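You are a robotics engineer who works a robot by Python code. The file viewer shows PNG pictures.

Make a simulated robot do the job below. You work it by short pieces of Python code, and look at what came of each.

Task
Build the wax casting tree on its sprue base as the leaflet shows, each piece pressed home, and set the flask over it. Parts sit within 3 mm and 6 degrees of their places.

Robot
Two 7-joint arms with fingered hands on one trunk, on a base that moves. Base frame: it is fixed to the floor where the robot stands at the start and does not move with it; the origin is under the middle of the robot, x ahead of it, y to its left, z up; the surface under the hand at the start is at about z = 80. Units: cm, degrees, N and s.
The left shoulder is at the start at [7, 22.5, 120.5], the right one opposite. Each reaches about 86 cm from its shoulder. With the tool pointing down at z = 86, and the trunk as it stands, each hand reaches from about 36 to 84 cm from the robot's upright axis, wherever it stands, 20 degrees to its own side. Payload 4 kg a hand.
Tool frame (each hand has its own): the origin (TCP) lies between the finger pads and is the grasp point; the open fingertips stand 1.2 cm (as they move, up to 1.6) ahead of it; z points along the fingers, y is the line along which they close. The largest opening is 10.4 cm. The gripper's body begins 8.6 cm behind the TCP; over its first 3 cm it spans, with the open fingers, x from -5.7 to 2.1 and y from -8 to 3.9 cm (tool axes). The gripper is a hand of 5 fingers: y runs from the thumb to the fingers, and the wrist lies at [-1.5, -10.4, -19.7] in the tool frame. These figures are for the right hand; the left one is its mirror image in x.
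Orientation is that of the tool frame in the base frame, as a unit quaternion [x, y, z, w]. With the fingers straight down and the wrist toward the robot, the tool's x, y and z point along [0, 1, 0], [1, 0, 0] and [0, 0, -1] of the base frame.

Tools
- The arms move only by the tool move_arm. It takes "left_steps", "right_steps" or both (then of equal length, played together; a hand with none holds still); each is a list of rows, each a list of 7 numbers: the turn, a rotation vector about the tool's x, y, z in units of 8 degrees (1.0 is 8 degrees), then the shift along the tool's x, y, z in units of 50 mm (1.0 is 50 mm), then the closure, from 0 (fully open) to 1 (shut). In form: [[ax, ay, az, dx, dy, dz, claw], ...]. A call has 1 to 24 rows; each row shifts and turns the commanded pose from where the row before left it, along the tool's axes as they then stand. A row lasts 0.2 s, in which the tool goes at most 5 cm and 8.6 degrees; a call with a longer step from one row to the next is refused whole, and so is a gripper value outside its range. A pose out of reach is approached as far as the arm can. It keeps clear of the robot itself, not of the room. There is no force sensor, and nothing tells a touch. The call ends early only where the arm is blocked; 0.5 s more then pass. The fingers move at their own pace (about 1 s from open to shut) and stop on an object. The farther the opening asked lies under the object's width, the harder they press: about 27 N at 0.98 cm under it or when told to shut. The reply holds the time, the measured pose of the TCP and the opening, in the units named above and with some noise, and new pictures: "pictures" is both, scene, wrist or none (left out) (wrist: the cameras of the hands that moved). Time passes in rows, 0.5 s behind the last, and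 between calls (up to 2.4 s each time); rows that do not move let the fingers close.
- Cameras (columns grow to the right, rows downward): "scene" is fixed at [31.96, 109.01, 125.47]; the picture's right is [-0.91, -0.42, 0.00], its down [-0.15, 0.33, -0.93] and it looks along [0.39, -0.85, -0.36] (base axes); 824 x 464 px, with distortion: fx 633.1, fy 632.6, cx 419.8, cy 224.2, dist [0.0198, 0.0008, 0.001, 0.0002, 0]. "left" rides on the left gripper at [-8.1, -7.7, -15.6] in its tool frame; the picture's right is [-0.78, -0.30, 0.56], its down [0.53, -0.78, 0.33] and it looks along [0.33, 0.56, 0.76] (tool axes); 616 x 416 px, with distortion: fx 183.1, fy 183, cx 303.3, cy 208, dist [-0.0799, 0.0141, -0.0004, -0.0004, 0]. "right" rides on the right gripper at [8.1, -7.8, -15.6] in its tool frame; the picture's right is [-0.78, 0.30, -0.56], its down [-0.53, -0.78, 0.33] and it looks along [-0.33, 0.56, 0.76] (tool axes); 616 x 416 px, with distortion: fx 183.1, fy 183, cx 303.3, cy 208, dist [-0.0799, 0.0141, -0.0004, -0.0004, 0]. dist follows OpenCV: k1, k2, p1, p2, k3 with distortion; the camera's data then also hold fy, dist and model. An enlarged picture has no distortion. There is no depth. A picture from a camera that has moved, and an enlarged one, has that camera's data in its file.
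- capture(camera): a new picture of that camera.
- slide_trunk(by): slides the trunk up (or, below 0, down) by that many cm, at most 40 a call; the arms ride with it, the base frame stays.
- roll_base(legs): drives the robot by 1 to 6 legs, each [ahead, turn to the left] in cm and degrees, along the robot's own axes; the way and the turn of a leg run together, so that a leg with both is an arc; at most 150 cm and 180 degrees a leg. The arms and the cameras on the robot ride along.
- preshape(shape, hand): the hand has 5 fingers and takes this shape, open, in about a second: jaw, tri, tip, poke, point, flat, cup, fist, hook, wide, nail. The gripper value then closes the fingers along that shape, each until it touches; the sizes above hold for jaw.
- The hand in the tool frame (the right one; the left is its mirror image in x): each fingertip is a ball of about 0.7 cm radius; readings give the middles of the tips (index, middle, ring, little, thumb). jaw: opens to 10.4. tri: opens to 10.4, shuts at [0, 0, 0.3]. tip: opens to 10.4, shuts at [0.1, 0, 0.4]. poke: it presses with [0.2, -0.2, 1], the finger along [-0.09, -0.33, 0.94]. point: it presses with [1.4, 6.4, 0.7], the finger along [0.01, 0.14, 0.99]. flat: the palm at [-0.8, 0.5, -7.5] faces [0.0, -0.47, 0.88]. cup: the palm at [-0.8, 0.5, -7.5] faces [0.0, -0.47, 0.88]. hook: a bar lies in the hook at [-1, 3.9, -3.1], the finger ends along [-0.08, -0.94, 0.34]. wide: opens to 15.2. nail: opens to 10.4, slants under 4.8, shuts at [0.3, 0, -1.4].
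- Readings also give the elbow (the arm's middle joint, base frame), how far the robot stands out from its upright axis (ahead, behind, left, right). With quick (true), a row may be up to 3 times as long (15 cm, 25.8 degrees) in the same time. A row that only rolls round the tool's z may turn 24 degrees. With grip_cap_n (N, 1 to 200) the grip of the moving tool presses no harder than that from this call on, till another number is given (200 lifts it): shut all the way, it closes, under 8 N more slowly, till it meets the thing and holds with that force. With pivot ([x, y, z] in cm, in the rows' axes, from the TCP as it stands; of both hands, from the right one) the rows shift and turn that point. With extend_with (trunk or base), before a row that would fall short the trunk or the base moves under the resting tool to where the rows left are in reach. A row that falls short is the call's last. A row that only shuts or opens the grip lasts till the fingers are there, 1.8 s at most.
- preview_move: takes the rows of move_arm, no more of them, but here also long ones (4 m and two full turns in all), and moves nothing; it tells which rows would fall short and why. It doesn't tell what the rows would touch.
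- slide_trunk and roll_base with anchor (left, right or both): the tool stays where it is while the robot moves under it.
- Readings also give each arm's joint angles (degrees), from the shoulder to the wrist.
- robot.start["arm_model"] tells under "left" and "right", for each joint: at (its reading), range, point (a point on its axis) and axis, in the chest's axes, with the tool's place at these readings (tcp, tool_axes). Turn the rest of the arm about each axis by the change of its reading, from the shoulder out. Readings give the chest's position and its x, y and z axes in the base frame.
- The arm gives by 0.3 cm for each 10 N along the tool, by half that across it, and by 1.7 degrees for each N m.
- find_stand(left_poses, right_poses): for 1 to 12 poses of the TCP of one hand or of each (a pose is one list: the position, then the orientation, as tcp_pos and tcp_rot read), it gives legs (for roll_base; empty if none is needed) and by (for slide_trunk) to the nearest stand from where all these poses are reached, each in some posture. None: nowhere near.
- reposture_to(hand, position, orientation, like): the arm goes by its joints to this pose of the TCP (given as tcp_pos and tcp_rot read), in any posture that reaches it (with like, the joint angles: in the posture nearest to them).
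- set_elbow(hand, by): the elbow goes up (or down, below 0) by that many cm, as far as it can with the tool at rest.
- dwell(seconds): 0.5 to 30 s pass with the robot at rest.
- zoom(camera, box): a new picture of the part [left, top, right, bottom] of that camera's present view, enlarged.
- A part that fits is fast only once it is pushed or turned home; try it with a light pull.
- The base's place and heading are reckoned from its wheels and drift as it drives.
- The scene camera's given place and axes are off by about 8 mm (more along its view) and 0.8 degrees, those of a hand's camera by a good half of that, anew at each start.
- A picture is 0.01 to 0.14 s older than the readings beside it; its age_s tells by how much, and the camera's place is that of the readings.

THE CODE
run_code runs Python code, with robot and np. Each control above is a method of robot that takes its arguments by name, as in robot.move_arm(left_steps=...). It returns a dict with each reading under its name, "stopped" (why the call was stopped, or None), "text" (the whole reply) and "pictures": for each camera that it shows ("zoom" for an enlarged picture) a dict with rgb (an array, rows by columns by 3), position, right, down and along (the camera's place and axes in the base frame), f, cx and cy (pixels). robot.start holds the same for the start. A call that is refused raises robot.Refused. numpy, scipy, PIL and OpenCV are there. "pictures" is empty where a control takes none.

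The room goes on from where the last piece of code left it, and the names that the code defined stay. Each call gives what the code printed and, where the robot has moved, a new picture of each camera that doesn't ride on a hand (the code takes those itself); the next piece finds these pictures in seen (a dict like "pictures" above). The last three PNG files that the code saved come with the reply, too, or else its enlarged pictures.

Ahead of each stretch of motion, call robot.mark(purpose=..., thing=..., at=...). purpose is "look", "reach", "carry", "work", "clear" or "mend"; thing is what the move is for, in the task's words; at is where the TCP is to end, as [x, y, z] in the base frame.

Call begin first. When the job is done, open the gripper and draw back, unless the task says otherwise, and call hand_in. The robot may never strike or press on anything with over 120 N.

Request:
begin()

```text
The code runs in /workdir/runs/start0.
time_s: 0.0
left_tcp_pos: [51.43, 32.91, 106.64]
left_tcp_rot: [0.707, 0.707, 0.0, 0.0]
left_finger_gap: 10.39
left_shape: jaw
left_fingertips: [[-0.65, 5.81, 0.31], [1.18, 5.9, 0.39], [2.84, 5.93, 0.05], [4.25, 5.68, -1.9], [0.07, -5.97, 0.22]]
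left_joint angles: [41.3, 53.5, -14.0, 117.9, 53.8, -99.7, 30.7]
left_elbow: [21.69, 48.83, 106.5]
right_tcp_pos: [60.16, -9.97, 105.8]
right_tcp_rot: [0.707, 0.708, 0.0, 0.001]
right_finger_gap: 10.37
right_shape: jaw
right_fingertips: [[0.56, 5.77, 0.24], [-1.09, 5.98, 0.43], [-2.78, 5.97, 0.08], [-4.25, 5.69, -1.97], [-0.05, -5.91, 0.17]]
right_joint angles: [80.9, 31.1, -69.1, 99.5, -128.7, 90.1, -119.0]
right_elbow: [36.24, -37.7, 116.91]
trunk travel left (down, up): [-70.0, 24.0]
robot x, y, heading: [-0.18, 0.01, 0.1]
stands out: [67.8, 27.0, 56.8, 45.3]
chest position: [0.03, -0.03, 120.53]
chest axes: [[1.0, 0.0, -0.0002], [0.0, 1.0, -0.0001], [0.0002, 0.0001, 1.0]]
at 0 s; pictures: scene
```

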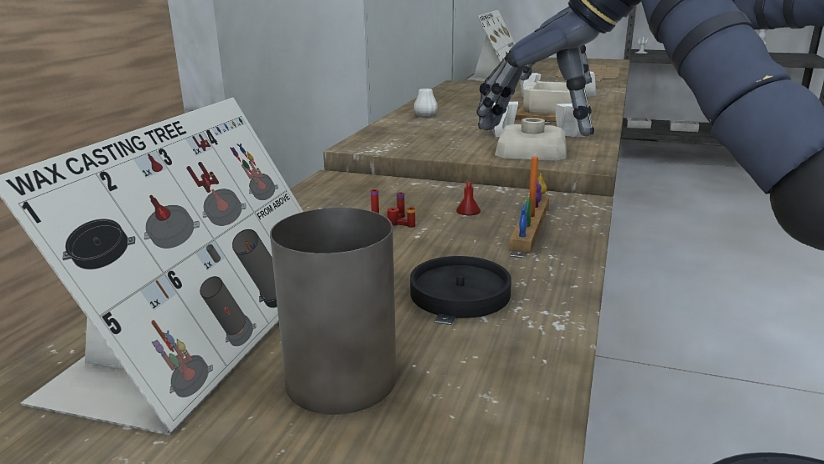

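```python
from PIL import Image
print({k:v for k,v in robot.start.items() if k not in('pictures','text')})
def save(p,name):
    Image.fromarray(np.asarray(p['rgb']).astype(np.uint8)).save(name)
def meta(p): return {k:(np.round(v,4).tolist() if k!='rgb' and not isinstance(v,str) else (v if k!='rgb' else v.shape)) for k,v in p.items()}
z=robot.zoom(camera='scene',box=[0,85,310,440]); save(z['pictures']['zoom'],'leaf.png'); print(meta(z['pictures']['zoom']))
L0=robot.capture(camera='left')['pictures']['left']; save(L0,'l0.png'); print(meta(L0))
R0=robot.capture(camera='right')['pictures']['right']; save(R0,'r0.png'); print(meta(R0))
S0=robot.start['pictures']['scene']; print(meta(S0))
```

```text
{'stopped': None, 'time_s': 0.0, 'left_tcp_pos': [51.43, 32.91, 106.64], 'left_tcp_rot': [0.707, 0.707, 0.0, 0.0], 'left_finger_gap': 10.39, 'left_shape': 'jaw', 'left_fingertips': [[-0.65, 5.81, 0.31], [1.18, 5.9, 0.39], [2.84, 5.93, 0.05], [4.25, 5.68, -1.9], [0.07, -5.97, 0.22]], 'left_joint angles': [41.3, 53.5, -14.0, 117.9, 53.8, -99.7, 30.7], 'left_elbow': [21.69, 48.83, 106.5], 'right_tcp_pos': [60.16, -9.97, 105.8], 'right_tcp_rot': [0.707, 0.708, 0.0, 0.001], 'right_finger_gap': 10.37, 'right_shape': 'jaw', 'right_fingertips': [[0.56, 5.77, 0.24], [-1.09, 5.98, 0.43], [-2.78, 5.97, 0.08], [-4.25, 5.69, -1.97], [-0.05, -5.91, 0.17]], 'right_joint angles': [80.9, 31.1, -69.1, 99.5, -128.7, 90.1, -119.0], 'right_elbow': [36.24, -37.7, 116.91], 'trunk travel left (down, up)': [-70.0, 24.0], 'robot x, y, heading': [-0.18, 0.01, 0.1], 'stands out': [67.8, 27.0, 56.8, 45.3], 'chest position': [0.03, -0.03, 120.53], 'chest axes': [[1.0, 0.0, -0.0002], [0.0, 1.0, -0.0001], [0.0002, 0.0001, 1.0]], 'arm_model': {'left': {'at': [41.26, 53.49, -14.04, 117.87, 53.83, -99.75, 30.73],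 'range': [[-66.0, 170.0], [-23.0, 147.0], [-147.0, 147.0], [2.0, 144.0], [-164.0, 164.0], [-115.0, 115.0], [-172.0, 172.0]], 'point': [[6.98, 15.49, 0.01], [6.98, 22.49, 0.01], [10.86, 30.45, -4.42], [21.64, 48.72, -13.76], [28.84, 45.02, -7.69], [40.96, 34.4, 5.91], [44.27, 34.4, 1.52]], 'axis': [[0.0, -1.0, -0.0001], [0.7516, -0.0001, 0.6596], [-0.3924, -0.8038, 0.4471], [0.3319, -0.5771, -0.7462], [-0.5748, 0.5035, -0.6451], [-0.4079, -0.8597, -0.3074], [-0.6018, 0.0, 0.7987]], 'slides': [False, False, False, False, False, False, False], 'tcp': [51.4, 32.9, -13.81], 'tool_axes': [[-0.0002, 1.0, -0.0001], [1.0, 0.0002, 0.0], [0.0, -0.0001, -1.0]]}, 'right': {'at': [80.86, 31.09, -69.14, 99.51, -128.73, 90.13, -119.0], 'range': [[-66.0, 170.0], [-23.0, 147.0], [-147.0, 147.0], [2.0, 144.0], [-164.0, 164.0], [-115.0, 115.0], [-172.0, 172.0]], 'point': [[6.98, -15.51, 0.01], [6.98, -22.51, 0.01], [15.35, -27.62, -1.34], [35.95, -37.95, -3.93], [41.62, -30.03, -1.19], [49.75, -11.59, 5.0], [53.06, -11.59, 0.61]], 'axis': [[0.0, -1.0, -0.0001], [-0.1587, 0.0001, -0.9873], [0.8455, -0.5163, -0.136], [-0.0332, -0.3051, 0.9517], [0.3858, 0.8745, 0.2938], [-0.6984, 0.485, -0.5263], [0.6019, 0.0002, -0.7986]], 'slides': [False, False, False, False, False, False, False], 'tcp': [60.2, -10.09, -14.72], 'tool_axes': [[0.0, 1.0, 0.0002], [1.0, 0.0, 0.0001], [0.0001, 0.0002, -1.0]]}}}
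{'position': [31.96, 109.01, 125.47], 'right': [-0.9087, -0.4173, 0.0], 'down': [-0.1495, 0.3254, -0.9337], 'along': [0.3897, -0.8485, -0.3581], 'f': 821.8, 'cx': 557.2, 'cy': 180.6, 'age_s': 0.052, 'rgb': (460, 824, 3)}
{'position': [43.71, 24.87, 122.31], 'right': [-0.2951, -0.7769, -0.5562], 'down': [-0.7774, 0.5337, -0.333], 'along': [0.5556, 0.3341, -0.7614], 'f': 183.1, 'cx': 303.3, 'cy': 208.0, 'fy': 183.0, 'dist': [-0.0799, 0.0141, -0.0004, -0.0004, 0.0], 'model': 'radial', 'age_s': 0.051, 'rgb': (416, 616, 3)}
{'position': [52.5, -1.8, 121.37], 'right': [0.2962, -0.7758, 0.5572], 'down': [-0.7772, -0.5348, -0.3315], 'along': [0.5552, -0.3348, -0.7614], 'f': 183.1, 'cx': 303.3, 'cy': 208.0, 'fy': 183.0, 'dist': [-0.0799, 0.0141, -0.0004, -0.0004, 0.0], 'model': 'radial', 'age_s': 0.033, 'rgb': (416, 616, 3)}
{'position': [31.96, 109.01, 125.47], 'right': [-0.9087, -0.4173, 0.0], 'down': [-0.1495, 0.3254, -0.9337], 'along': [0.3897, -0.8485, -0.3581], 'f': 633.1, 'cx': 419.8, 'cy': 224.2, 'fy': 632.6, 'dist': [0.0198, 0.0008, 0.001, 0.0002, 0.0], 'model': 'radial', 'age_s': 0.052, 'rgb': (464, 824, 3)}
at 0 s; pictures: leaf.png, l0.png, r0.png
```

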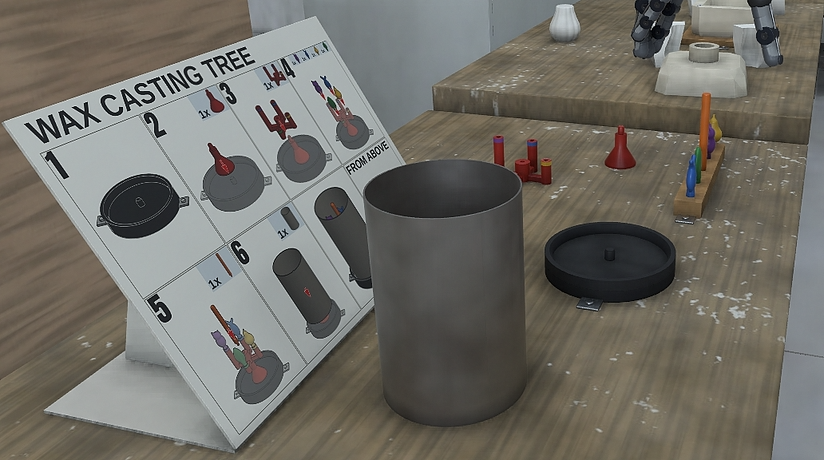

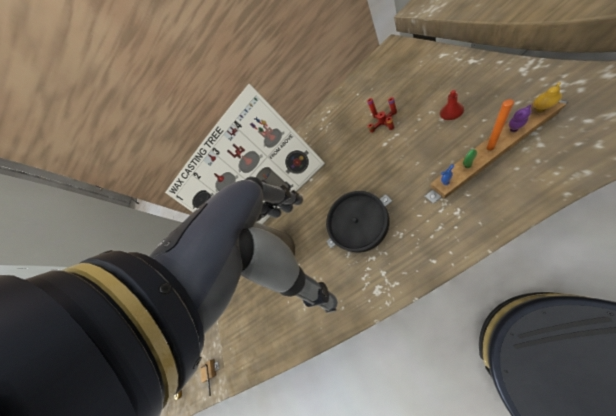

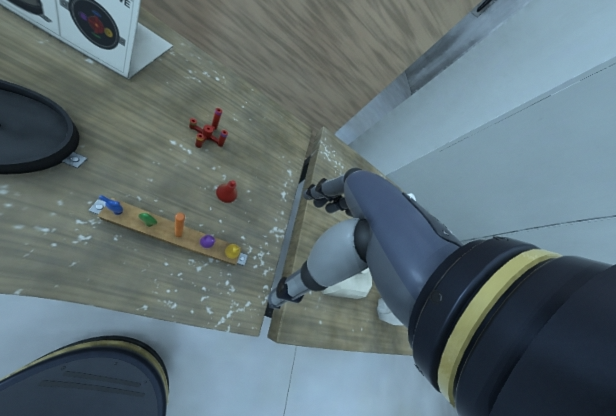

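```python
def zoom(cam,box,name=None):
    p=robot.zoom(camera=cam,box=box)['pictures']['zoom']
    if name: save(p,name)
    return p
a=zoom('scene',[125,110,285,240],'a.png')
b=zoom('scene',[130,220,300,410],'b.png')
c=zoom('left',[210,85,330,195],'c.png')
```

```text
at 0 s; pictures: a.png, b.png, c.png
```

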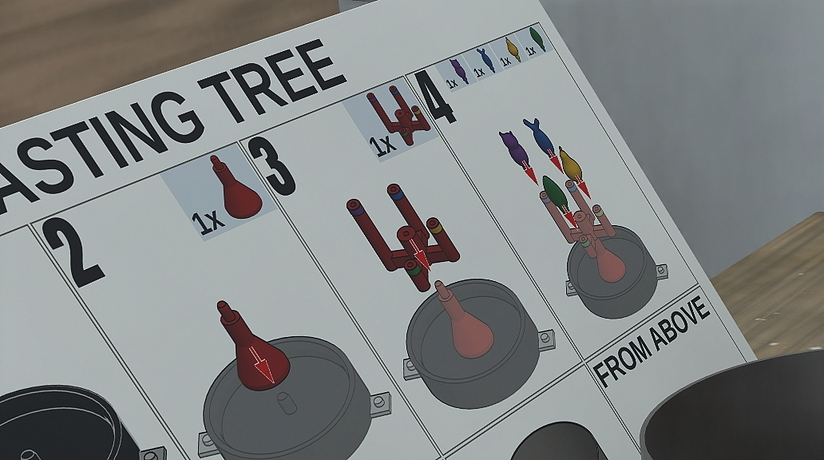

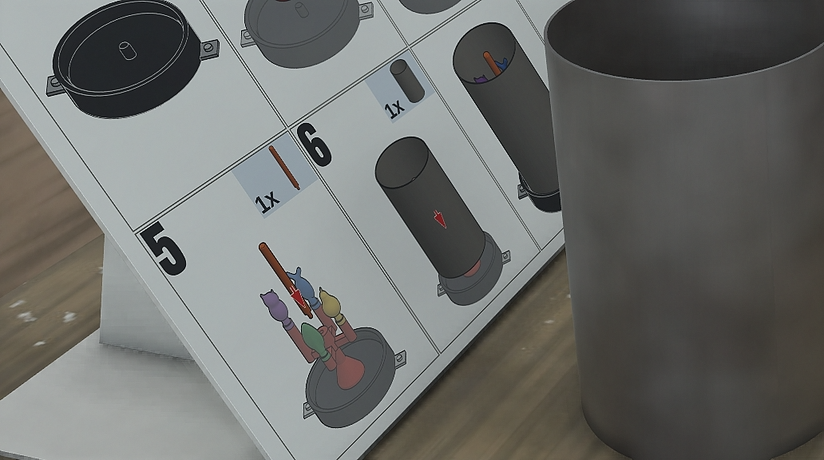

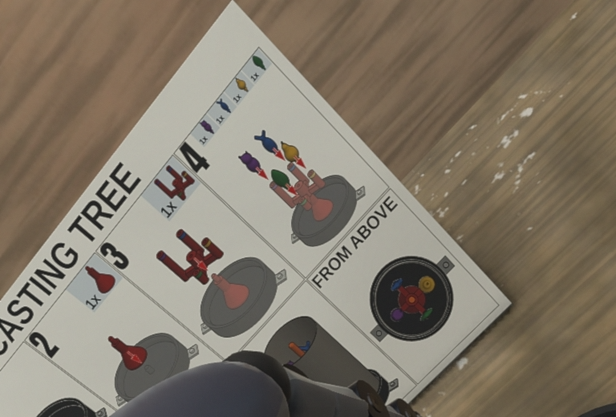

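```python
a=zoom('right',[50,0,150,68],'a.png')
b=zoom('scene',[355,150,560,265],'b.png')
c=zoom('right',[80,90,260,280],'c.png')
```

```text
at 0 s; pictures: a.png, b.png, c.png
```

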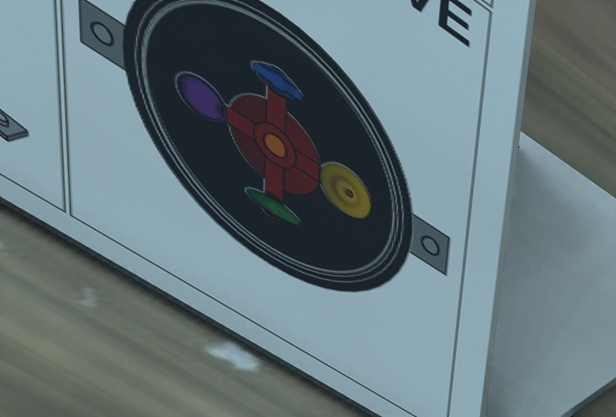

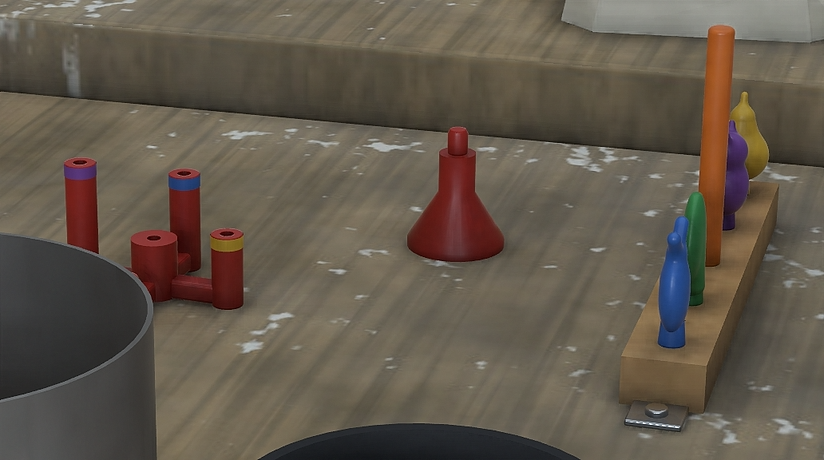

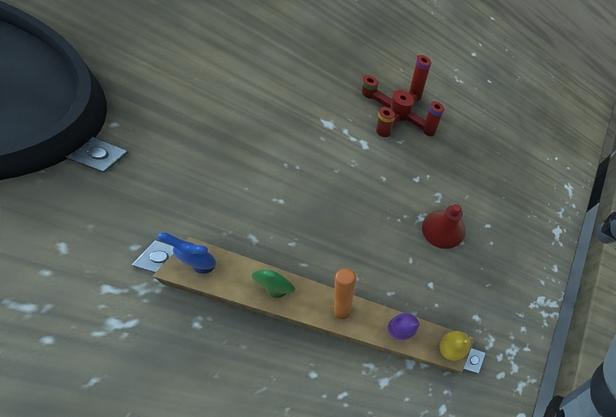

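```python
Zs_hub=zoom('scene',[350,175,450,235],'a.png')
Zr_hub=zoom('right',[178,100,238,155],'b.png')
Zl_hub=zoom('left',[352,88,412,140],'c.png')
for p in (Zs_hub,Zr_hub,Zl_hub): print(meta(p))
```

```text
{'position': [31.96, 109.01, 125.47], 'right': [-0.9087, -0.4173, 0.0], 'down': [-0.1495, 0.3254, -0.9337], 'along': [0.3897, -0.8485, -0.3581], 'f': 4846.5, 'cx': 563.5, 'cy': 377.0, 'age_s': 0.052, 'rgb': (460, 824, 3)}
{'position': [52.5, -1.8, 121.37], 'right': [0.2962, -0.7758, 0.5572], 'down': [-0.7772, -0.5348, -0.3315], 'along': [0.5552, -0.3348, -0.7614], 'f': 1249.0, 'cx': 989.0, 'cy': 784.2, 'age_s': 0.033, 'rgb': (417, 616, 3)}
{'position': [43.71, 24.87, 122.31], 'right': [-0.2951, -0.7769, -0.5562], 'down': [-0.7774, 0.5337, -0.333], 'along': [0.5556, 0.3341, -0.7614], 'f': 1307.6, 'cx': -281.8, 'cy': 911.1, 'age_s': 0.051, 'rgb': (417, 616, 3)}
at 0 s; pictures: a.png, b.png, c.png
```

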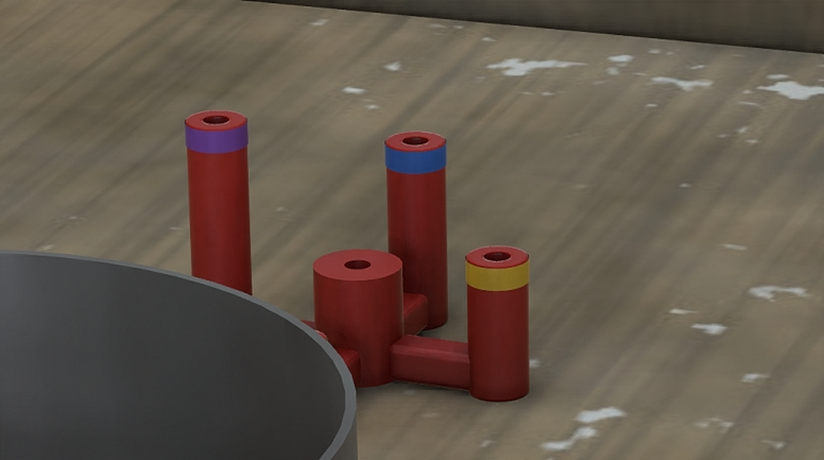

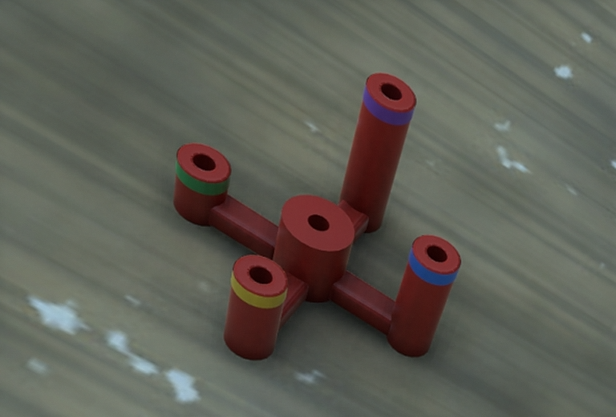

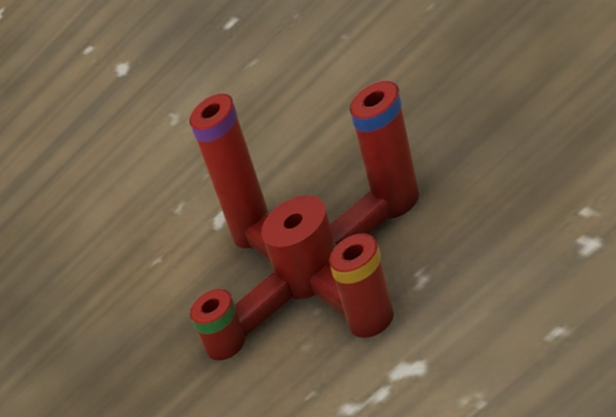

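```python
Zs_cone=zoom('scene',[425,172,515,222],'a.png')
Zr_cone=zoom('right',[198,168,258,213],'b.png')
Zl_cone=zoom('left',[422,82,482,127],'c.png')
```

```text
at 0 s; pictures: a.png, b.png, c.png
```

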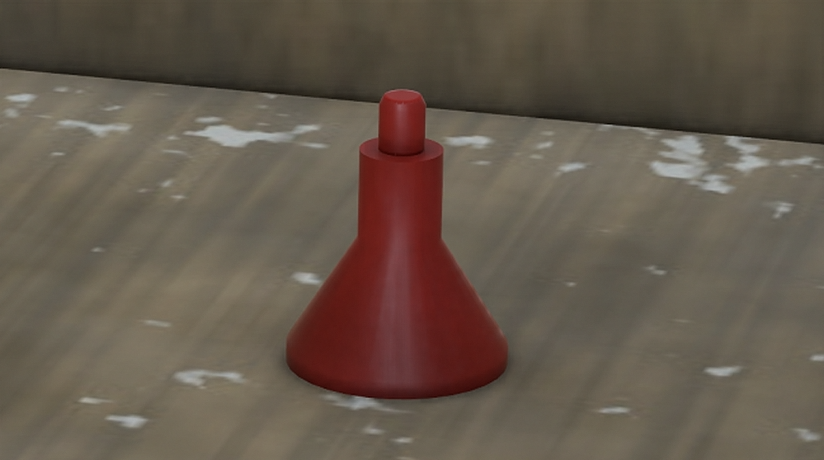

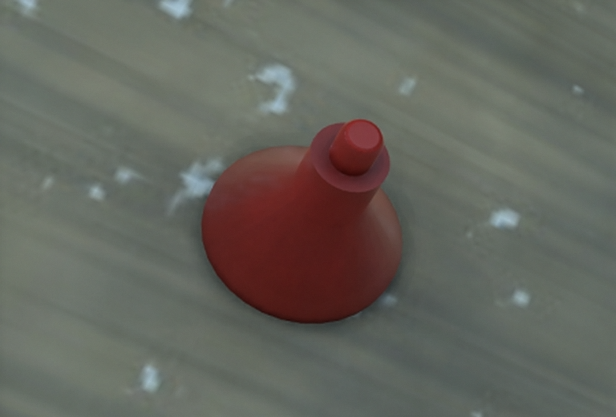

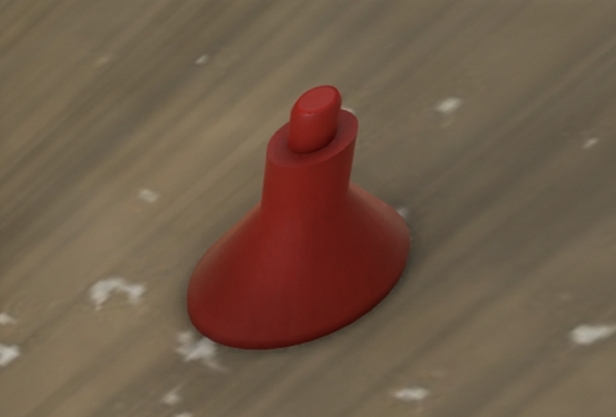

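```python
Zs_base=zoom('scene',[395,250,530,330],'a.png')
Zr_base=zoom('right',[0,70,130,185],'b.png')
Zl_base=zoom('left',[310,182,410,258],'c.png')
```

```text
at 0 s; pictures: a.png, b.png, c.png
```

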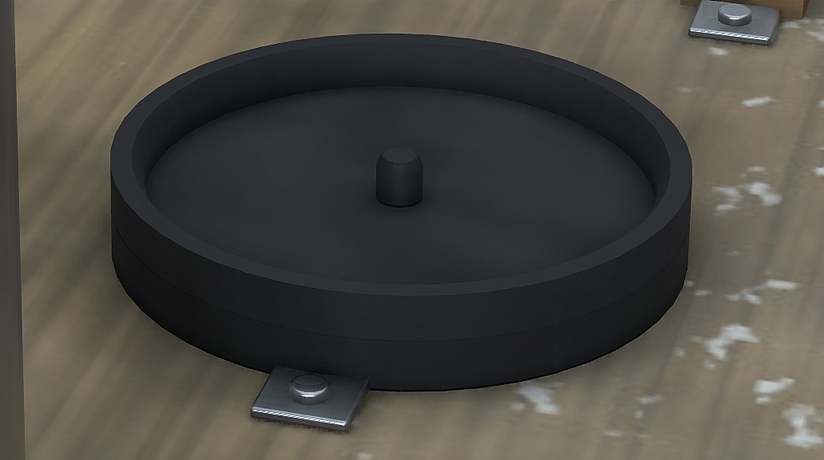

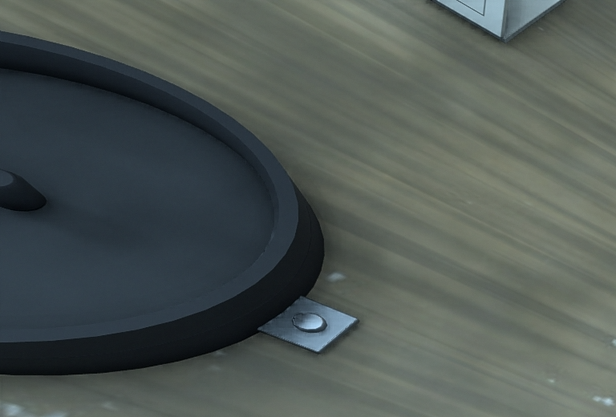

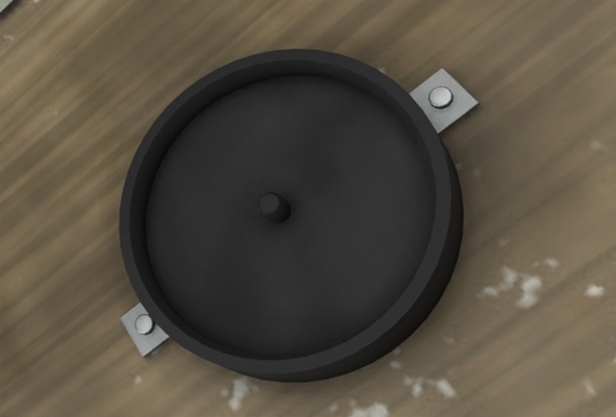

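```python
Zs_rack=zoom('scene',[480,150,580,262],'a.png')
Zr_rack=zoom('right',[82,185,172,245],'b.png')
Zr_rack2=zoom('right',[165,205,255,270],'c.png')
```

```text
at 0 s; pictures: a.png, b.png, c.png
```

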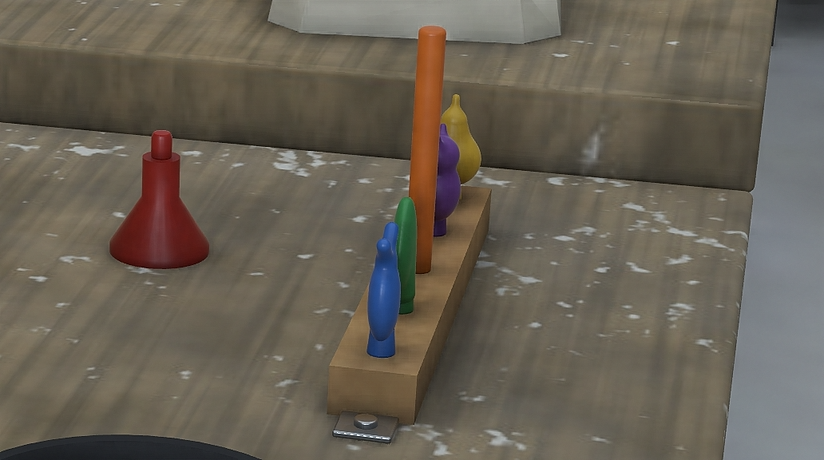

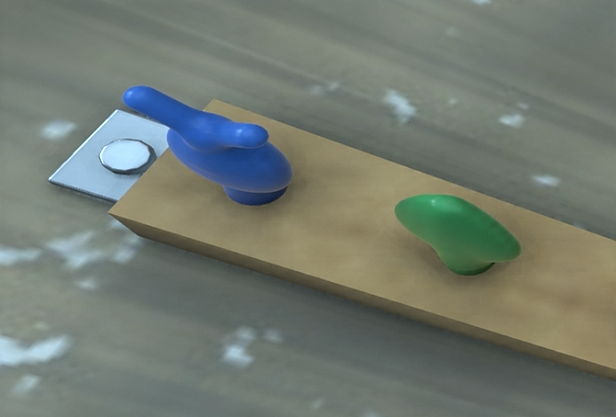

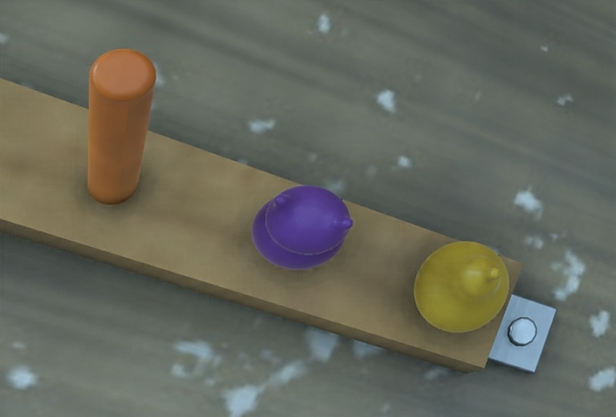

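```python
Zl_rack=zoom('left',[420,135,510,207],'a.png')
Zl_rack2=zoom('left',[480,78,575,155],'b.png')
Zl_top=zoom('left',[272,140,322,183],'c.png')
```

```text
at 0 s; pictures: a.png, b.png, c.png
```

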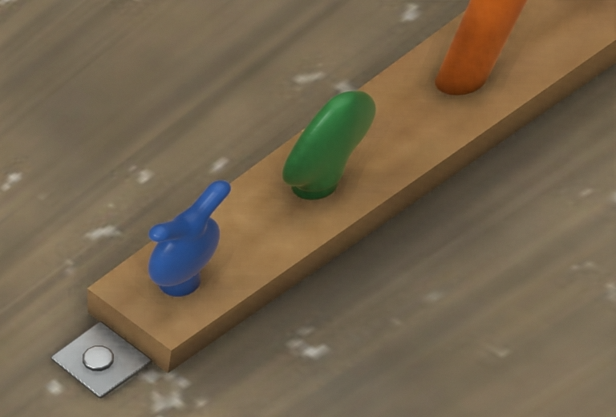

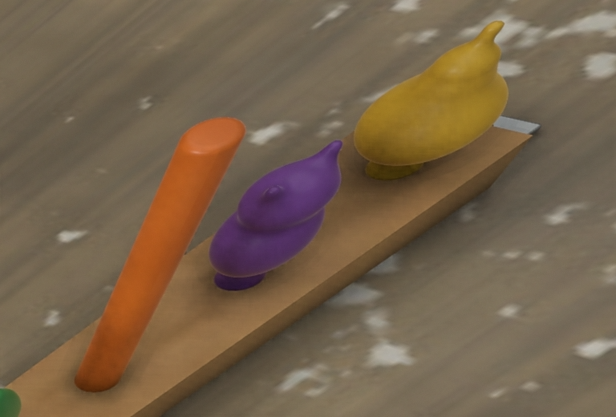

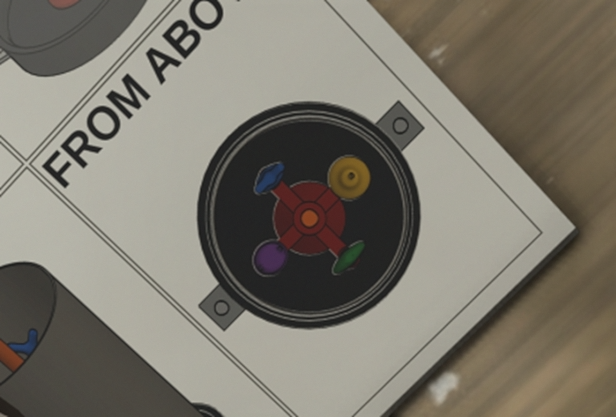

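```python
import cv2
from scipy.spatial.transform import Rotation as Rot
from scipy.optimize import least_squares
def axes(p):
    M=np.array([p['right'],p['down'],p['along']],float).T
    u,s,vt=np.linalg.svd(M); return u@vt
def norm_uv(p,uv):
    uv=np.array(uv,float)
    if p.get('dist') is not None:
        K=np.array([[p['f'],0,p['cx']],[0,p.get('fy',p['f']),p['cy']],[0,0,1]])
        return cv2.undistortPointsIter(uv.reshape(1,1,2),K,np.array(p['dist'],float),None,None,(3,100,1e-9)).ravel()
    return np.array([(uv[0]-p['cx'])/p['f'],(uv[1]-p['cy'])/p['f']])
CAL={c:np.zeros(6) for c in('scene','left','right')}
def campose(p,cam,cal=None):
    c=(CAL if cal is None else cal)[cam]; M=axes(p)
    return np.array(p['position'],float)+M@c[:3], M@Rot.from_rotvec(np.radians(c[3:])).as_matrix()
def ray(p,cam,uv):
    o,M=campose(p,cam); n=norm_uv(p,uv); d=M@np.array([n[0],n[1],1]); return o,d/np.linalg.norm(d)
def proj(p,cam,X,cal=None):
    o,M=campose(p,cam,cal); q=(np.atleast_2d(X)-o)@M; n=q[:,:2]/q[:,2:]
    if p.get('dist') is not None:
        k1,k2,p1,p2,k3=p['dist']; r2=(n**2).sum(1); x,y=n.T; k=1+k1*r2+k2*r2**2
        n=np.c_[x*k+2*p1*x*y+p2*(r2+2*x*x),y*k+p1*(r2+2*y*y)+2*p2*x*y]
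    r=n*[p['f'],p.get('fy',p['f'])]+[p['cx'],p['cy']]
    return r[0] if np.ndim(X)==1 else r
def tri(obs):
    A=np.zeros((3,3));b=np.zeros(3);rs=[]
    for p,cam,uv in obs:
        o,d=ray(p,cam,uv);P=np.eye(3)-np.outer(d,d);A+=P;b+=P@o;rs.append((P,o))
    X=np.linalg.solve(A,b);return X,[round(float(np.linalg.norm(P@(X-o))),3) for P,o in rs]
def onz(p,cam,uv,z):
    o,d=ray(p,cam,uv);return o+d*(z-o[2])/d[2]
OBS={
'hp':[(Zs_hub,'scene',(216,120)),(Zr_hub,'right',(391,92)),(Zl_hub,'left',(210.5,110))],
'hb':[(Zs_hub,'scene',(415.5,140.5)),(Zr_hub,'right',(436.5,254)),(Zl_hub,'left',(374,99))],
'hy':[(Zs_hub,'scene',(497,256.5)),(Zr_hub,'right',(260,274.5)),(Zl_hub,'left',(353.5,253))],
'hc':[(Zs_hub,'scene',(357.5,264.5)),(Zr_hub,'right',(318,222.5)),(Zl_hub,'left',(293,220.5))],
'hg':[(Zr_hub,'right',(203.5,162)),(Zl_hub,'left',(210.5,306))],
'cone':[(Zs_cone,'scene',(402,96)),(Zr_cone,'right',(361,135.5)),(Zl_cone,'left',(319.5,99))],
'pin':[(Zs_base,'scene',(399,156)),(Zl_base,'left',(269,204))],
'lugL':[(Zs_base,'scene',(309,384)),(Zl_base,'left',(143.5,324.5))],
'lugR':[(Zr_base,'right',(308,321)),(Zl_base,'left',(441,97))],
'rlug':[(Zs_base,'scene',(734,11)),(Zr_rack,'right',(125,155)),(Zl_rack,'left',(98,357))],
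'rod':[(Zs_rack,'scene',(432,31)),(Zr_rack2,'right',(122,72)),(Zl_rack2,'left',(212,135))],
'ytip':[(Zs_rack,'scene',(456,97)),(Zr_rack2,'right',(493,273)),(Zl_rack2,'left',(496,27))],
'spot1':[(Zs_cone,'scene',(722,371)),(Zr_cone,'right',(149,378)),(Zl_cone,'left',(410,394))],
}
np.set_printoptions(precision=3,suppress=True,linewidth=160)
for k,o in OBS.items(): print(k,*tri(o))
for i in range(4):
    r=robot.capture(camera='right'); print(r['pictures']['right']['position'],r['pictures']['right']['along'],{k:v for k,v in r.items() if k not in('pictures',)})
```

```text
hp [85.469 11.596 88.597] [0.999, 0.439, 0.949]
hb [82.038  7.862 87.511] [0.909, 0.454, 0.967]
hy [78.34  11.086 86.188] [0.803, 0.438, 0.933]
hc [81.893 11.334 85.498] [0.854, 0.422, 0.916]
hg [82.707 15.019 83.104] [0.285, 0.285]
cone [71.526  0.178 89.016] [0.696, 0.513, 1.0]
pin [60.948 30.928 85.149] [0.428, 0.428]
lugL [60.077 38.799 82.824] [0.451, 0.451]
lugR [62.621 23.086 81.559] [0.279, 0.279]
rlug [57.397 14.927 83.297] [0.412, 0.583, 0.692]
rod [58.897  2.699 95.885] [0.774, 0.677, 1.09]
ytip [59.968 -6.448 90.544] [0.682, 0.703, 1.052]
spot1 [65.424  1.191 84.629] [1.238, 1.234, 1.383]
[ 52.5   -1.8  121.37] [ 0.555 -0.335 -0.761] {'stopped': None, 'text': 'taken', 'taken': ''}
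[ 52.5   -1.8  121.37] [ 0.555 -0.335 -0.761] {'stopped': None, 'text': 'taken', 'taken': ''}
[ 52.5   -1.8  121.37] [ 0.555 -0.335 -0.761] {'stopped': None, 'text': 'taken', 'taken': ''}
[ 52.5   -1.8  121.37] [ 0.555 -0.335 -0.761] {'stopped': None, 'text': 'taken', 'taken': ''}
at 0 s; pictures: none, as the robot has not moved
```

```python
def tiles(cam,x0,y0,x1,y1,w,h):
    out=[]
    for y in np.arange(y0,y1-h*0.2,h*0.9):
        for x in np.arange(x0,x1-w*0.2,w*0.9):
            W,H=(824,464) if cam=='scene' else (616,416)
            xx=min(x,W-w);yy=min(y,H-h)
            out.append(zoom(cam,[int(xx),int(yy),int(xx+w),int(yy+h)]))
    return out
T0={'scene':tiles('scene',280,160,640,464,206,116),'left':tiles('left',200,20,616,400,154,104),'right':tiles('right',0,0,340,340,154,104)}
print({k:len(v) for k,v in T0.items()})
def ortho(ts,cam,z,ext=(35,100,-20,60),res=0.05,cal=None):
    xs=np.arange(ext[1],ext[0],-res);ys=np.arange(ext[3],ext[2],-res)
    Y,X=np.meshgrid(ys,xs);P=np.c_[X.ravel(),Y.ravel(),np.full(X.size,z)]
    out=np.zeros(X.shape+(3,),np.uint8);best=np.full(X.shape,0.);idx=np.full(X.shape,-1)
    for i,p in enumerate(ts):
        uv=proj(p,cam,P,cal).astype(np.float32);h,w=p['rgb'].shape[:2]
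        o,M=campose(p,cam,cal);front=((P-o)@M[:,2]>1).reshape(X.shape)
        u=uv[:,0].reshape(X.shape);v=uv[:,1].reshape(X.shape)
        m=np.minimum(np.minimum(u,w-1-u),np.minimum(v,h-1-v))*front
        im=cv2.remap(np.asarray(p['rgb']).astype(np.uint8),u,v,cv2.INTER_LINEAR)
        s=m>best;out[s]=im[s];best[s]=m[s];idx[s]=i
    return out,idx
O={c:ortho(T0[c],c,80.5) for c in T0}
for c in O: Image.fromarray(O[c][0]).resize((1200,975)).save(f'o_{c}.png')
```

```text
{'scene': 6, 'left': 12, 'right': 12}
at 0 s; pictures: o_scene.png, o_left.png, o_right.png
```

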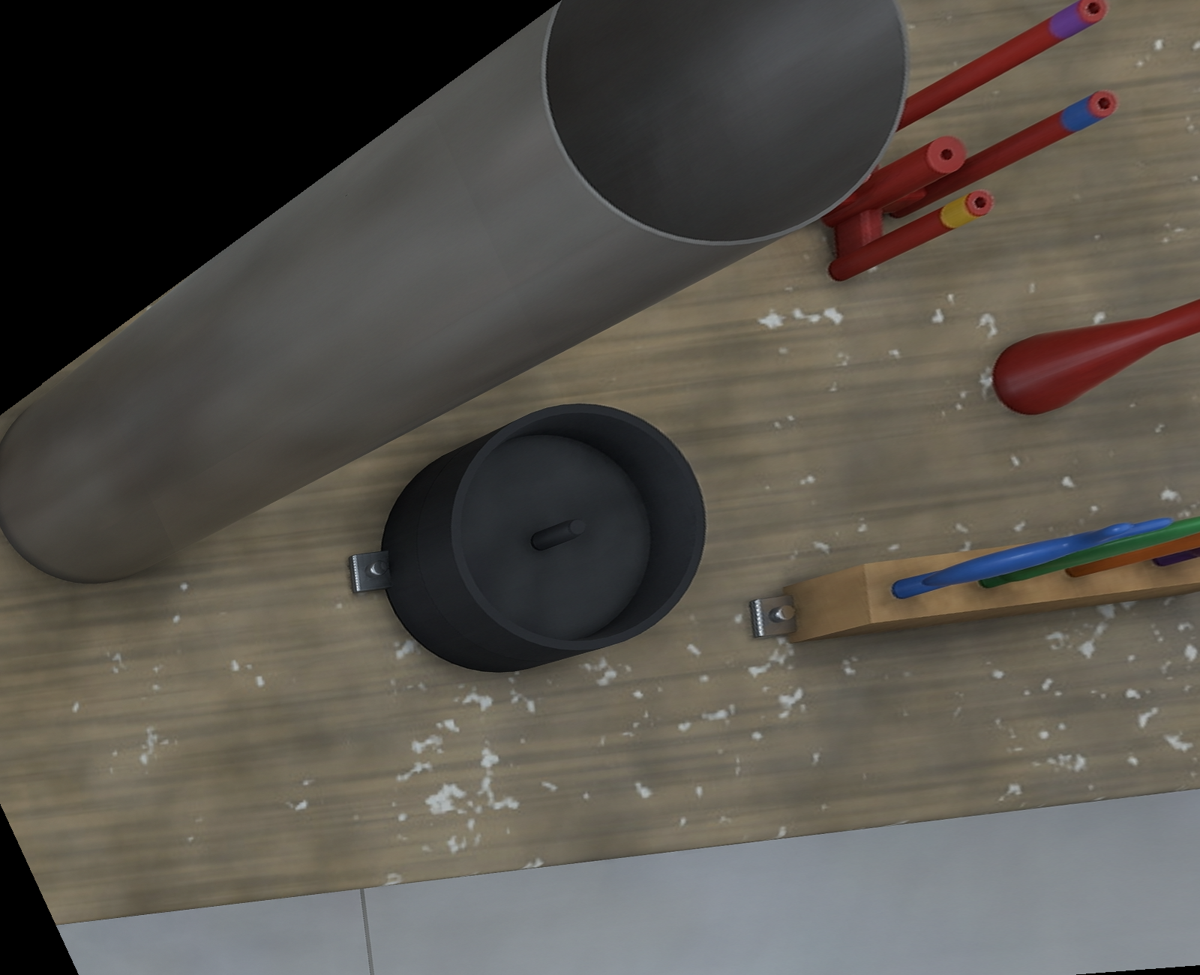

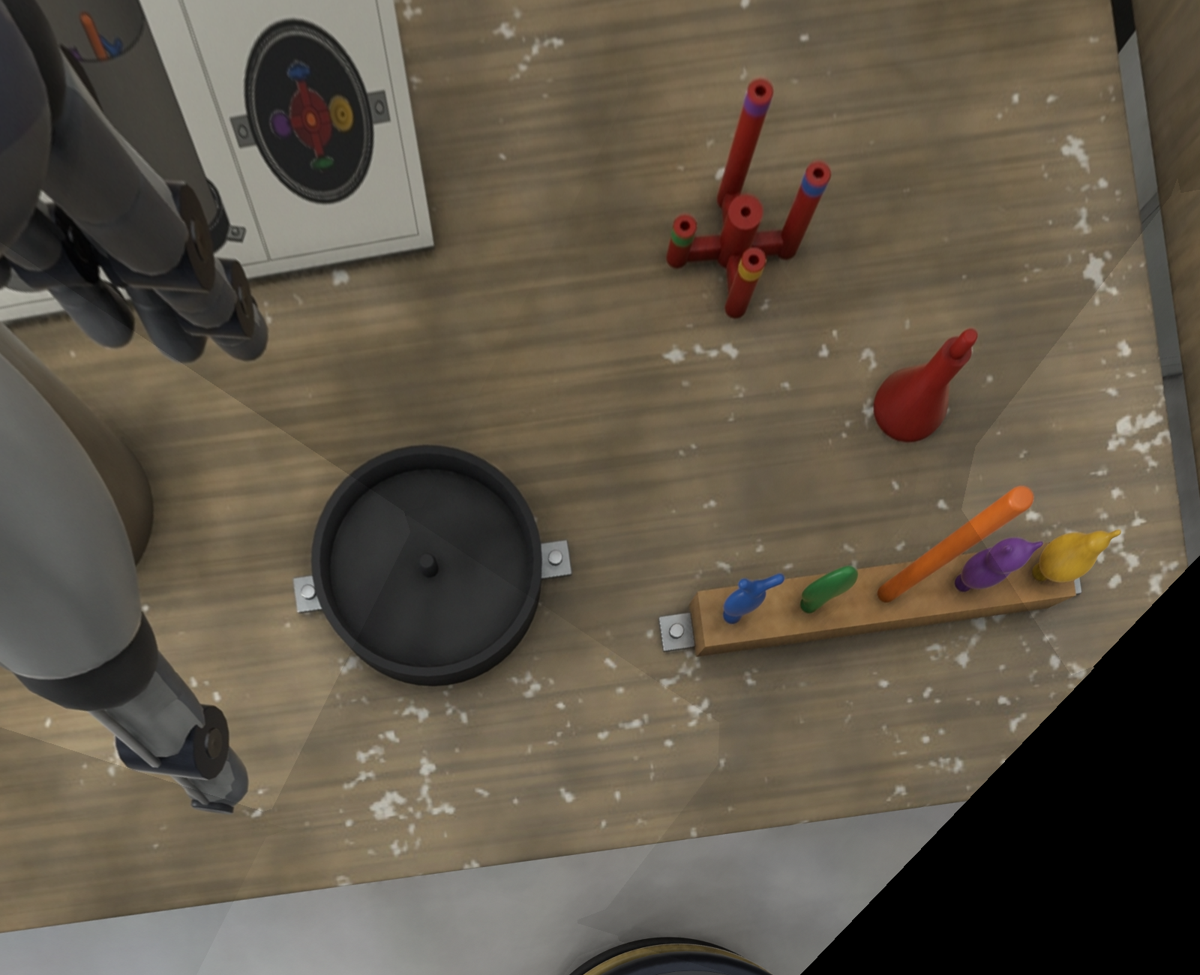

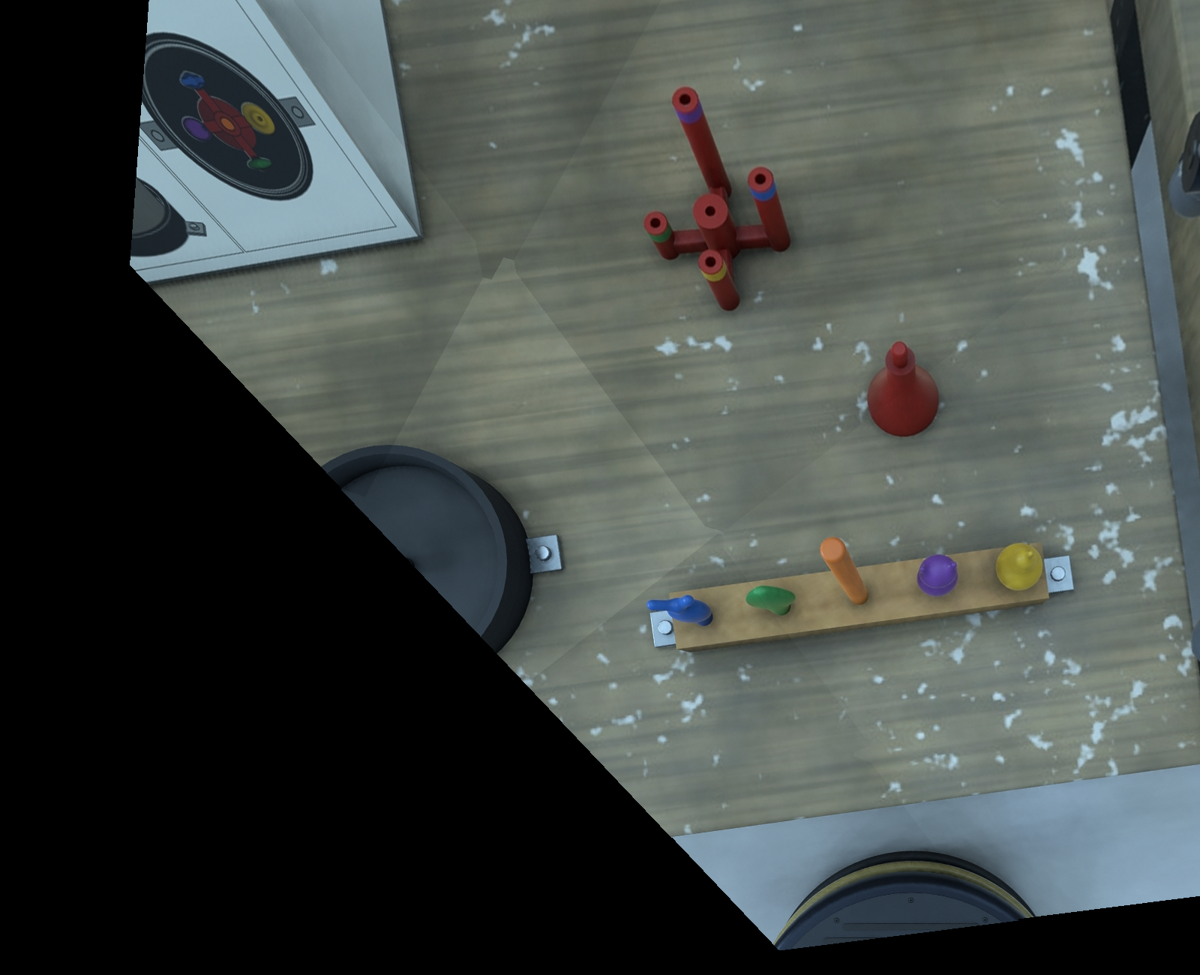

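```python
EXT=(35,100,-20,60);RES=0.05
def o2w(u,v,z,ext=EXT,res=RES): return np.array([ext[1]-v*res,ext[3]-u*res,z])
def w2o(X,ext=EXT,res=RES): return np.array([(ext[3]-X[1])/res,(ext[1]-X[0])/res])
def hp(im):
    g=im[...,2].astype(np.float32)*0.7+im[...,1]*0.3
    g=np.log(g+10)
    return cv2.GaussianBlur(g,(0,0),1.3)-cv2.GaussianBlur(g,(0,0),12)
def feats(im,mask):
    h=hp(im);g=cv2.GaussianBlur(h,(0,0),2)
    mx=cv2.dilate(g,np.ones((25,25)))
    v,u=np.where((g==mx)&(g>0.17)&mask)
    return np.c_[u,v]
def match(hA,hB,valB,pt,guess,r=22,s=30,thr=0.8):
    u,v=pt;gu,gv=int(round(guess[0])),int(round(guess[1]));H,W=hA.shape
    if min(u,v)<r or u>=W-r or v>=H-r or min(gu,gv)<r+s or gu>=W-r-s or gv>=H-r-s or not valB[gv,gu]: return None
    c=cv2.matchTemplate(hB[gv-r-s:gv+r+s+1,gu-r-s:gu+r+s+1],hA[v-r:v+r+1,u-r:u+r+1],cv2.TM_CCOEFF_NORMED)
    j,i=np.unravel_index(c.argmax(),c.shape)
    if c[j,i]<thr or min(i,j)==0 or max(i,j)==2*s: return None
    di=0.5*(c[j,i-1]-c[j,i+1])/(c[j,i-1]-2*c[j,i]+c[j,i+1]);dj=0.5*(c[j-1,i]-c[j+1,i])/(c[j-1,i]-2*c[j,i]+c[j+1,i])
    return np.array([gu-s+i+di,gv-s+j+dj])
def tablemask(im):
    f=cv2.medianBlur(im,21).astype(float);r,g,b=f[...,0],f[...,1],f[...,2]
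    ok=(g>65)&(g<150)&(r/(g+1)>0.85)&(r/(g+1)<1.25)&(b/(g+1)>0.55)&(b/(g+1)<0.97)
    return cv2.erode(ok.astype(np.uint8),np.ones((41,41)))>0
H={c:hp(O[c][0]) for c in O}
F=feats(O['left'][0],tablemask(O['left'][0]));print(len(F))
def o_obs(c,uv,z=80.5):
    p=T0[c][O[c][1][int(uv[1]),int(uv[0])]];return (p,c,proj(p,c,o2w(uv[0],uv[1],z)))
FL=[]
for pt in F:
    ob=[o_obs('left',pt)]
    m=match(H['left'],H['right'],O['right'][1]>=0,pt,pt+[-10,-8],s=25)
    if m is not None: ob.append(o_obs('right',m))
    fx=pt[0]/1600
    m2=match(H['left'],H['scene'],O['scene'][1]>=0,pt,pt+[30+140*fx,-10-(1100-pt[1])*0.03],s=60)
    if m2 is not None: ob.append(o_obs('scene',m2))
    if len(ob)>1: FL.append(ob)
print(len(FL),sum(any(o[1]=='scene' for o in f) for f in FL),sum(len(f)==3 for f in FL))
OBS.pop('spot1',None)
def res_pt(X,obs,cal):
    out=[]
    for p,c,uv in obs:
        d=np.linalg.norm(X-np.array(p['position']))
        out+=list((proj(p,c,X,cal)-uv)/p['f']*d/0.02)
    return out
def BA(FL,OBS):
    keys=list(OBS)
    def un(x): return {'scene':x[0:6],'left':x[6:12],'right':x[12:18]},x[18]
    def tri_cal(obs,cal,z=None):
        A=np.zeros((3,3));b=np.zeros(3);rs=[]
        for p,cam,uv in obs:
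            o,M=campose(p,cam,cal);n=norm_uv(p,uv);d=M@np.array([n[0],n[1],1]);d/=np.linalg.norm(d)
            P=np.eye(3)-np.outer(d,d);A+=P;b+=P@o;rs.append((P,o))
        if z is None: X=np.linalg.solve(A,b)
        else: X=np.r_[np.linalg.solve(A[:2,:2],b[:2]-A[:2,2]*z),z]
        return X,np.concatenate([P@(X-o) for P,o in rs])
    def f(x):
        cal,z=un(x);r=[x[0:6]/[.5,.5,1.0,.5,.5,.5],x[6:12]/[.27,.27,.4,.27,.27,.27],x[12:18]/[.27,.27,.4,.27,.27,.27],[(z-80)/2]]
        for ob in FL:
            e=tri_cal(ob,cal,z)[1]/0.03;r.append(e/np.sqrt(1+(e@e)/9))
        for k in keys: r.append(tri_cal(OBS[k],cal)[1]/0.02)
        return np.concatenate(r)
    s=least_squares(f,np.r_[CAL['scene'],CAL['left'],CAL['right'],80.5]);cal,z=un(s.x)
    print('sd',np.sqrt(np.diag(np.linalg.inv(s.jac.T@s.jac))))
    print('fleck err',np.percentile([np.linalg.norm(tri_cal(ob,cal,z)[1]) for ob in FL],[25,50,75,90]))
    return cal,z
cal,ZT=BA(FL,OBS);print(cal,ZT)
CAL.update(cal)
for k,o in OBS.items(): print(k,*tri(o))
```

```text
101
Traceback (most recent call last):
  File "code11", line 33, in <module>
    m=match(H['left'],H['right'],O['right'][1]>=0,pt,pt+[-10,-8],s=25)
  File "code11", line 17, in match
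    c=cv2.matchTemplate(hB[gv-r-s:gv+r+s+1,gu-r-s:gu+r+s+1],hA[v-r:v+r+1,u-r:u+r+1],cv2.TM_CCOEFF_NORMED)
cv2.error: OpenCV(4.12.0) /io/opencv/modules/imgproc/src/templmatch.cpp:1168: error: (-215:Assertion failed) (depth == CV_8U || depth == CV_32F) && type == _templ.type() && _img.dims() <= 2 in function 'matchTemplate'
at 0 s; pictures: none, as the robot has not moved
```

```python
def hp(im):
    g=(im[...,2]*0.7+im[...,1]*0.3).astype(np.float32)
    g=np.log(g+10)
    return (cv2.GaussianBlur(g,(0,0),1.3)-cv2.GaussianBlur(g,(0,0),12)).astype(np.float32)
H={c:hp(O[c][0]) for c in O}
FL=[]
for pt in F:
    ob=[o_obs('left',pt)]
    m=match(H['left'],H['right'],O['right'][1]>=0,pt,pt+[-10,-8],s=25)
    if m is not None: ob.append(o_obs('right',m))
    fx=pt[0]/1600
    m2=match(H['left'],H['scene'],O['scene'][1]>=0,pt,pt+[30+140*fx,-10-(1100-pt[1])*0.03],s=60)
    if m2 is not None: ob.append(o_obs('scene',m2))
    if len(ob)>1: FL.append(ob)
print(len(FL),sum(any(o[1]=='scene' for o in f) for f in FL),sum(len(f)==3 for f in FL))
OBS.pop('spot1',None)
def tri_cal(obs,cal,z=None):
    A=np.zeros((3,3));b=np.zeros(3);rs=[]
    for p,cam,uv in obs:
        o,M=campose(p,cam,cal);n=norm_uv(p,uv);d=M@np.array([n[0],n[1],1]);d/=np.linalg.norm(d)
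        P=np.eye(3)-np.outer(d,d);A+=P;b+=P@o;rs.append((P,o))
    if z is None: X=np.linalg.solve(A,b)
    else: X=np.r_[np.linalg.solve(A[:2,:2],b[:2]-A[:2,2]*z),z]
    return X,np.concatenate([P@(X-o) for P,o in rs])
def BA(FL,OBS):
    keys=list(OBS)
    def un(x): return {'scene':x[0:6],'left':x[6:12],'right':x[12:18]},x[18]
    def f(x):
        cal,z=un(x);r=[x[0:6]/[.5,.5,1.0,.5,.5,.5],x[6:12]/[.27,.27,.4,.27,.27,.27],x[12:18]/[.27,.27,.4,.27,.27,.27],[(z-80)/2]]
        for ob in FL:
            e=tri_cal(ob,cal,z)[1]/0.03;r.append(e/np.sqrt(1+(e@e)/25))
        for k in keys: r.append(tri_cal(OBS[k],cal)[1]/0.02)
        return np.concatenate(r)
    s=least_squares(f,np.r_[CAL['scene'],CAL['left'],CAL['right'],80.5],max_nfev=40);cal,z=un(s.x)
    print('sd',np.sqrt(np.diag(np.linalg.inv(s.jac.T@s.jac))))
    print('fleck err',np.percentile([np.linalg.norm(tri_cal(ob,cal,z)[1]) for ob in FL],[25,50,75,90]))
    return cal,z
cal,ZT=BA(FL,OBS);print(cal,ZT)
CAL.update(cal)
for k,o in OBS.items(): print(k,*tri(o))
```

```text
91 72 46
sd [0.326 0.296 0.667 0.021 0.145 0.062 0.198 0.194 0.232 0.093 0.068 0.121 0.227 0.199 0.25  0.095 0.082 0.122 0.365]
fleck err [0.007 0.012 0.017 0.022]
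{'scene': array([ 0.681,  0.806,  1.001, -0.925, -0.837,  0.069]), 'left': array([-0.347, -0.259, -0.118, -0.065, -0.178,  0.43 ]), 'right': array([-0.038,  0.119,  0.067, -0.257,  0.047,  0.091])} 80.50840460570976
hp [87.051 11.638 86.499] [0.011, 0.003, 0.014]
hb [83.644  7.744 85.216] [0.008, 0.006, 0.012]
hy [79.749 11.149 83.929] [0.005, 0.025, 0.03]
hc [83.399 11.39  83.247] [0.003, 0.005, 0.003]
hg [83.157 15.045 82.635] [0.017, 0.017]
cone [72.997 -0.395 86.386] [0.036, 0.018, 0.036]
pin [61.822 31.547 83.026] [0.013, 0.013]
lugL [60.72  39.764 81.07 ] [0.016, 0.016]
lugR [62.895 23.291 81.045] [0.026, 0.026]
rlug [58.012 15.278 81.036] [0.02, 0.012, 0.008]
rod [59.751  2.364 93.601] [0.018, 0.013, 0.016]
ytip [61.018 -7.567 87.648] [0.014, 0.021, 0.034]
at 0 s; pictures: none, as the robot has not moved
```

```python
Zr_top=zoom('right',[62,0,132,52],'a.png')
Zr_top2=zoom('right',[40,0,160,85],'b.png')
Zl_top2=zoom('left',[262,125,332,195],'c.png')
```

```text
at 0 s; pictures: a.png, b.png, c.png
```

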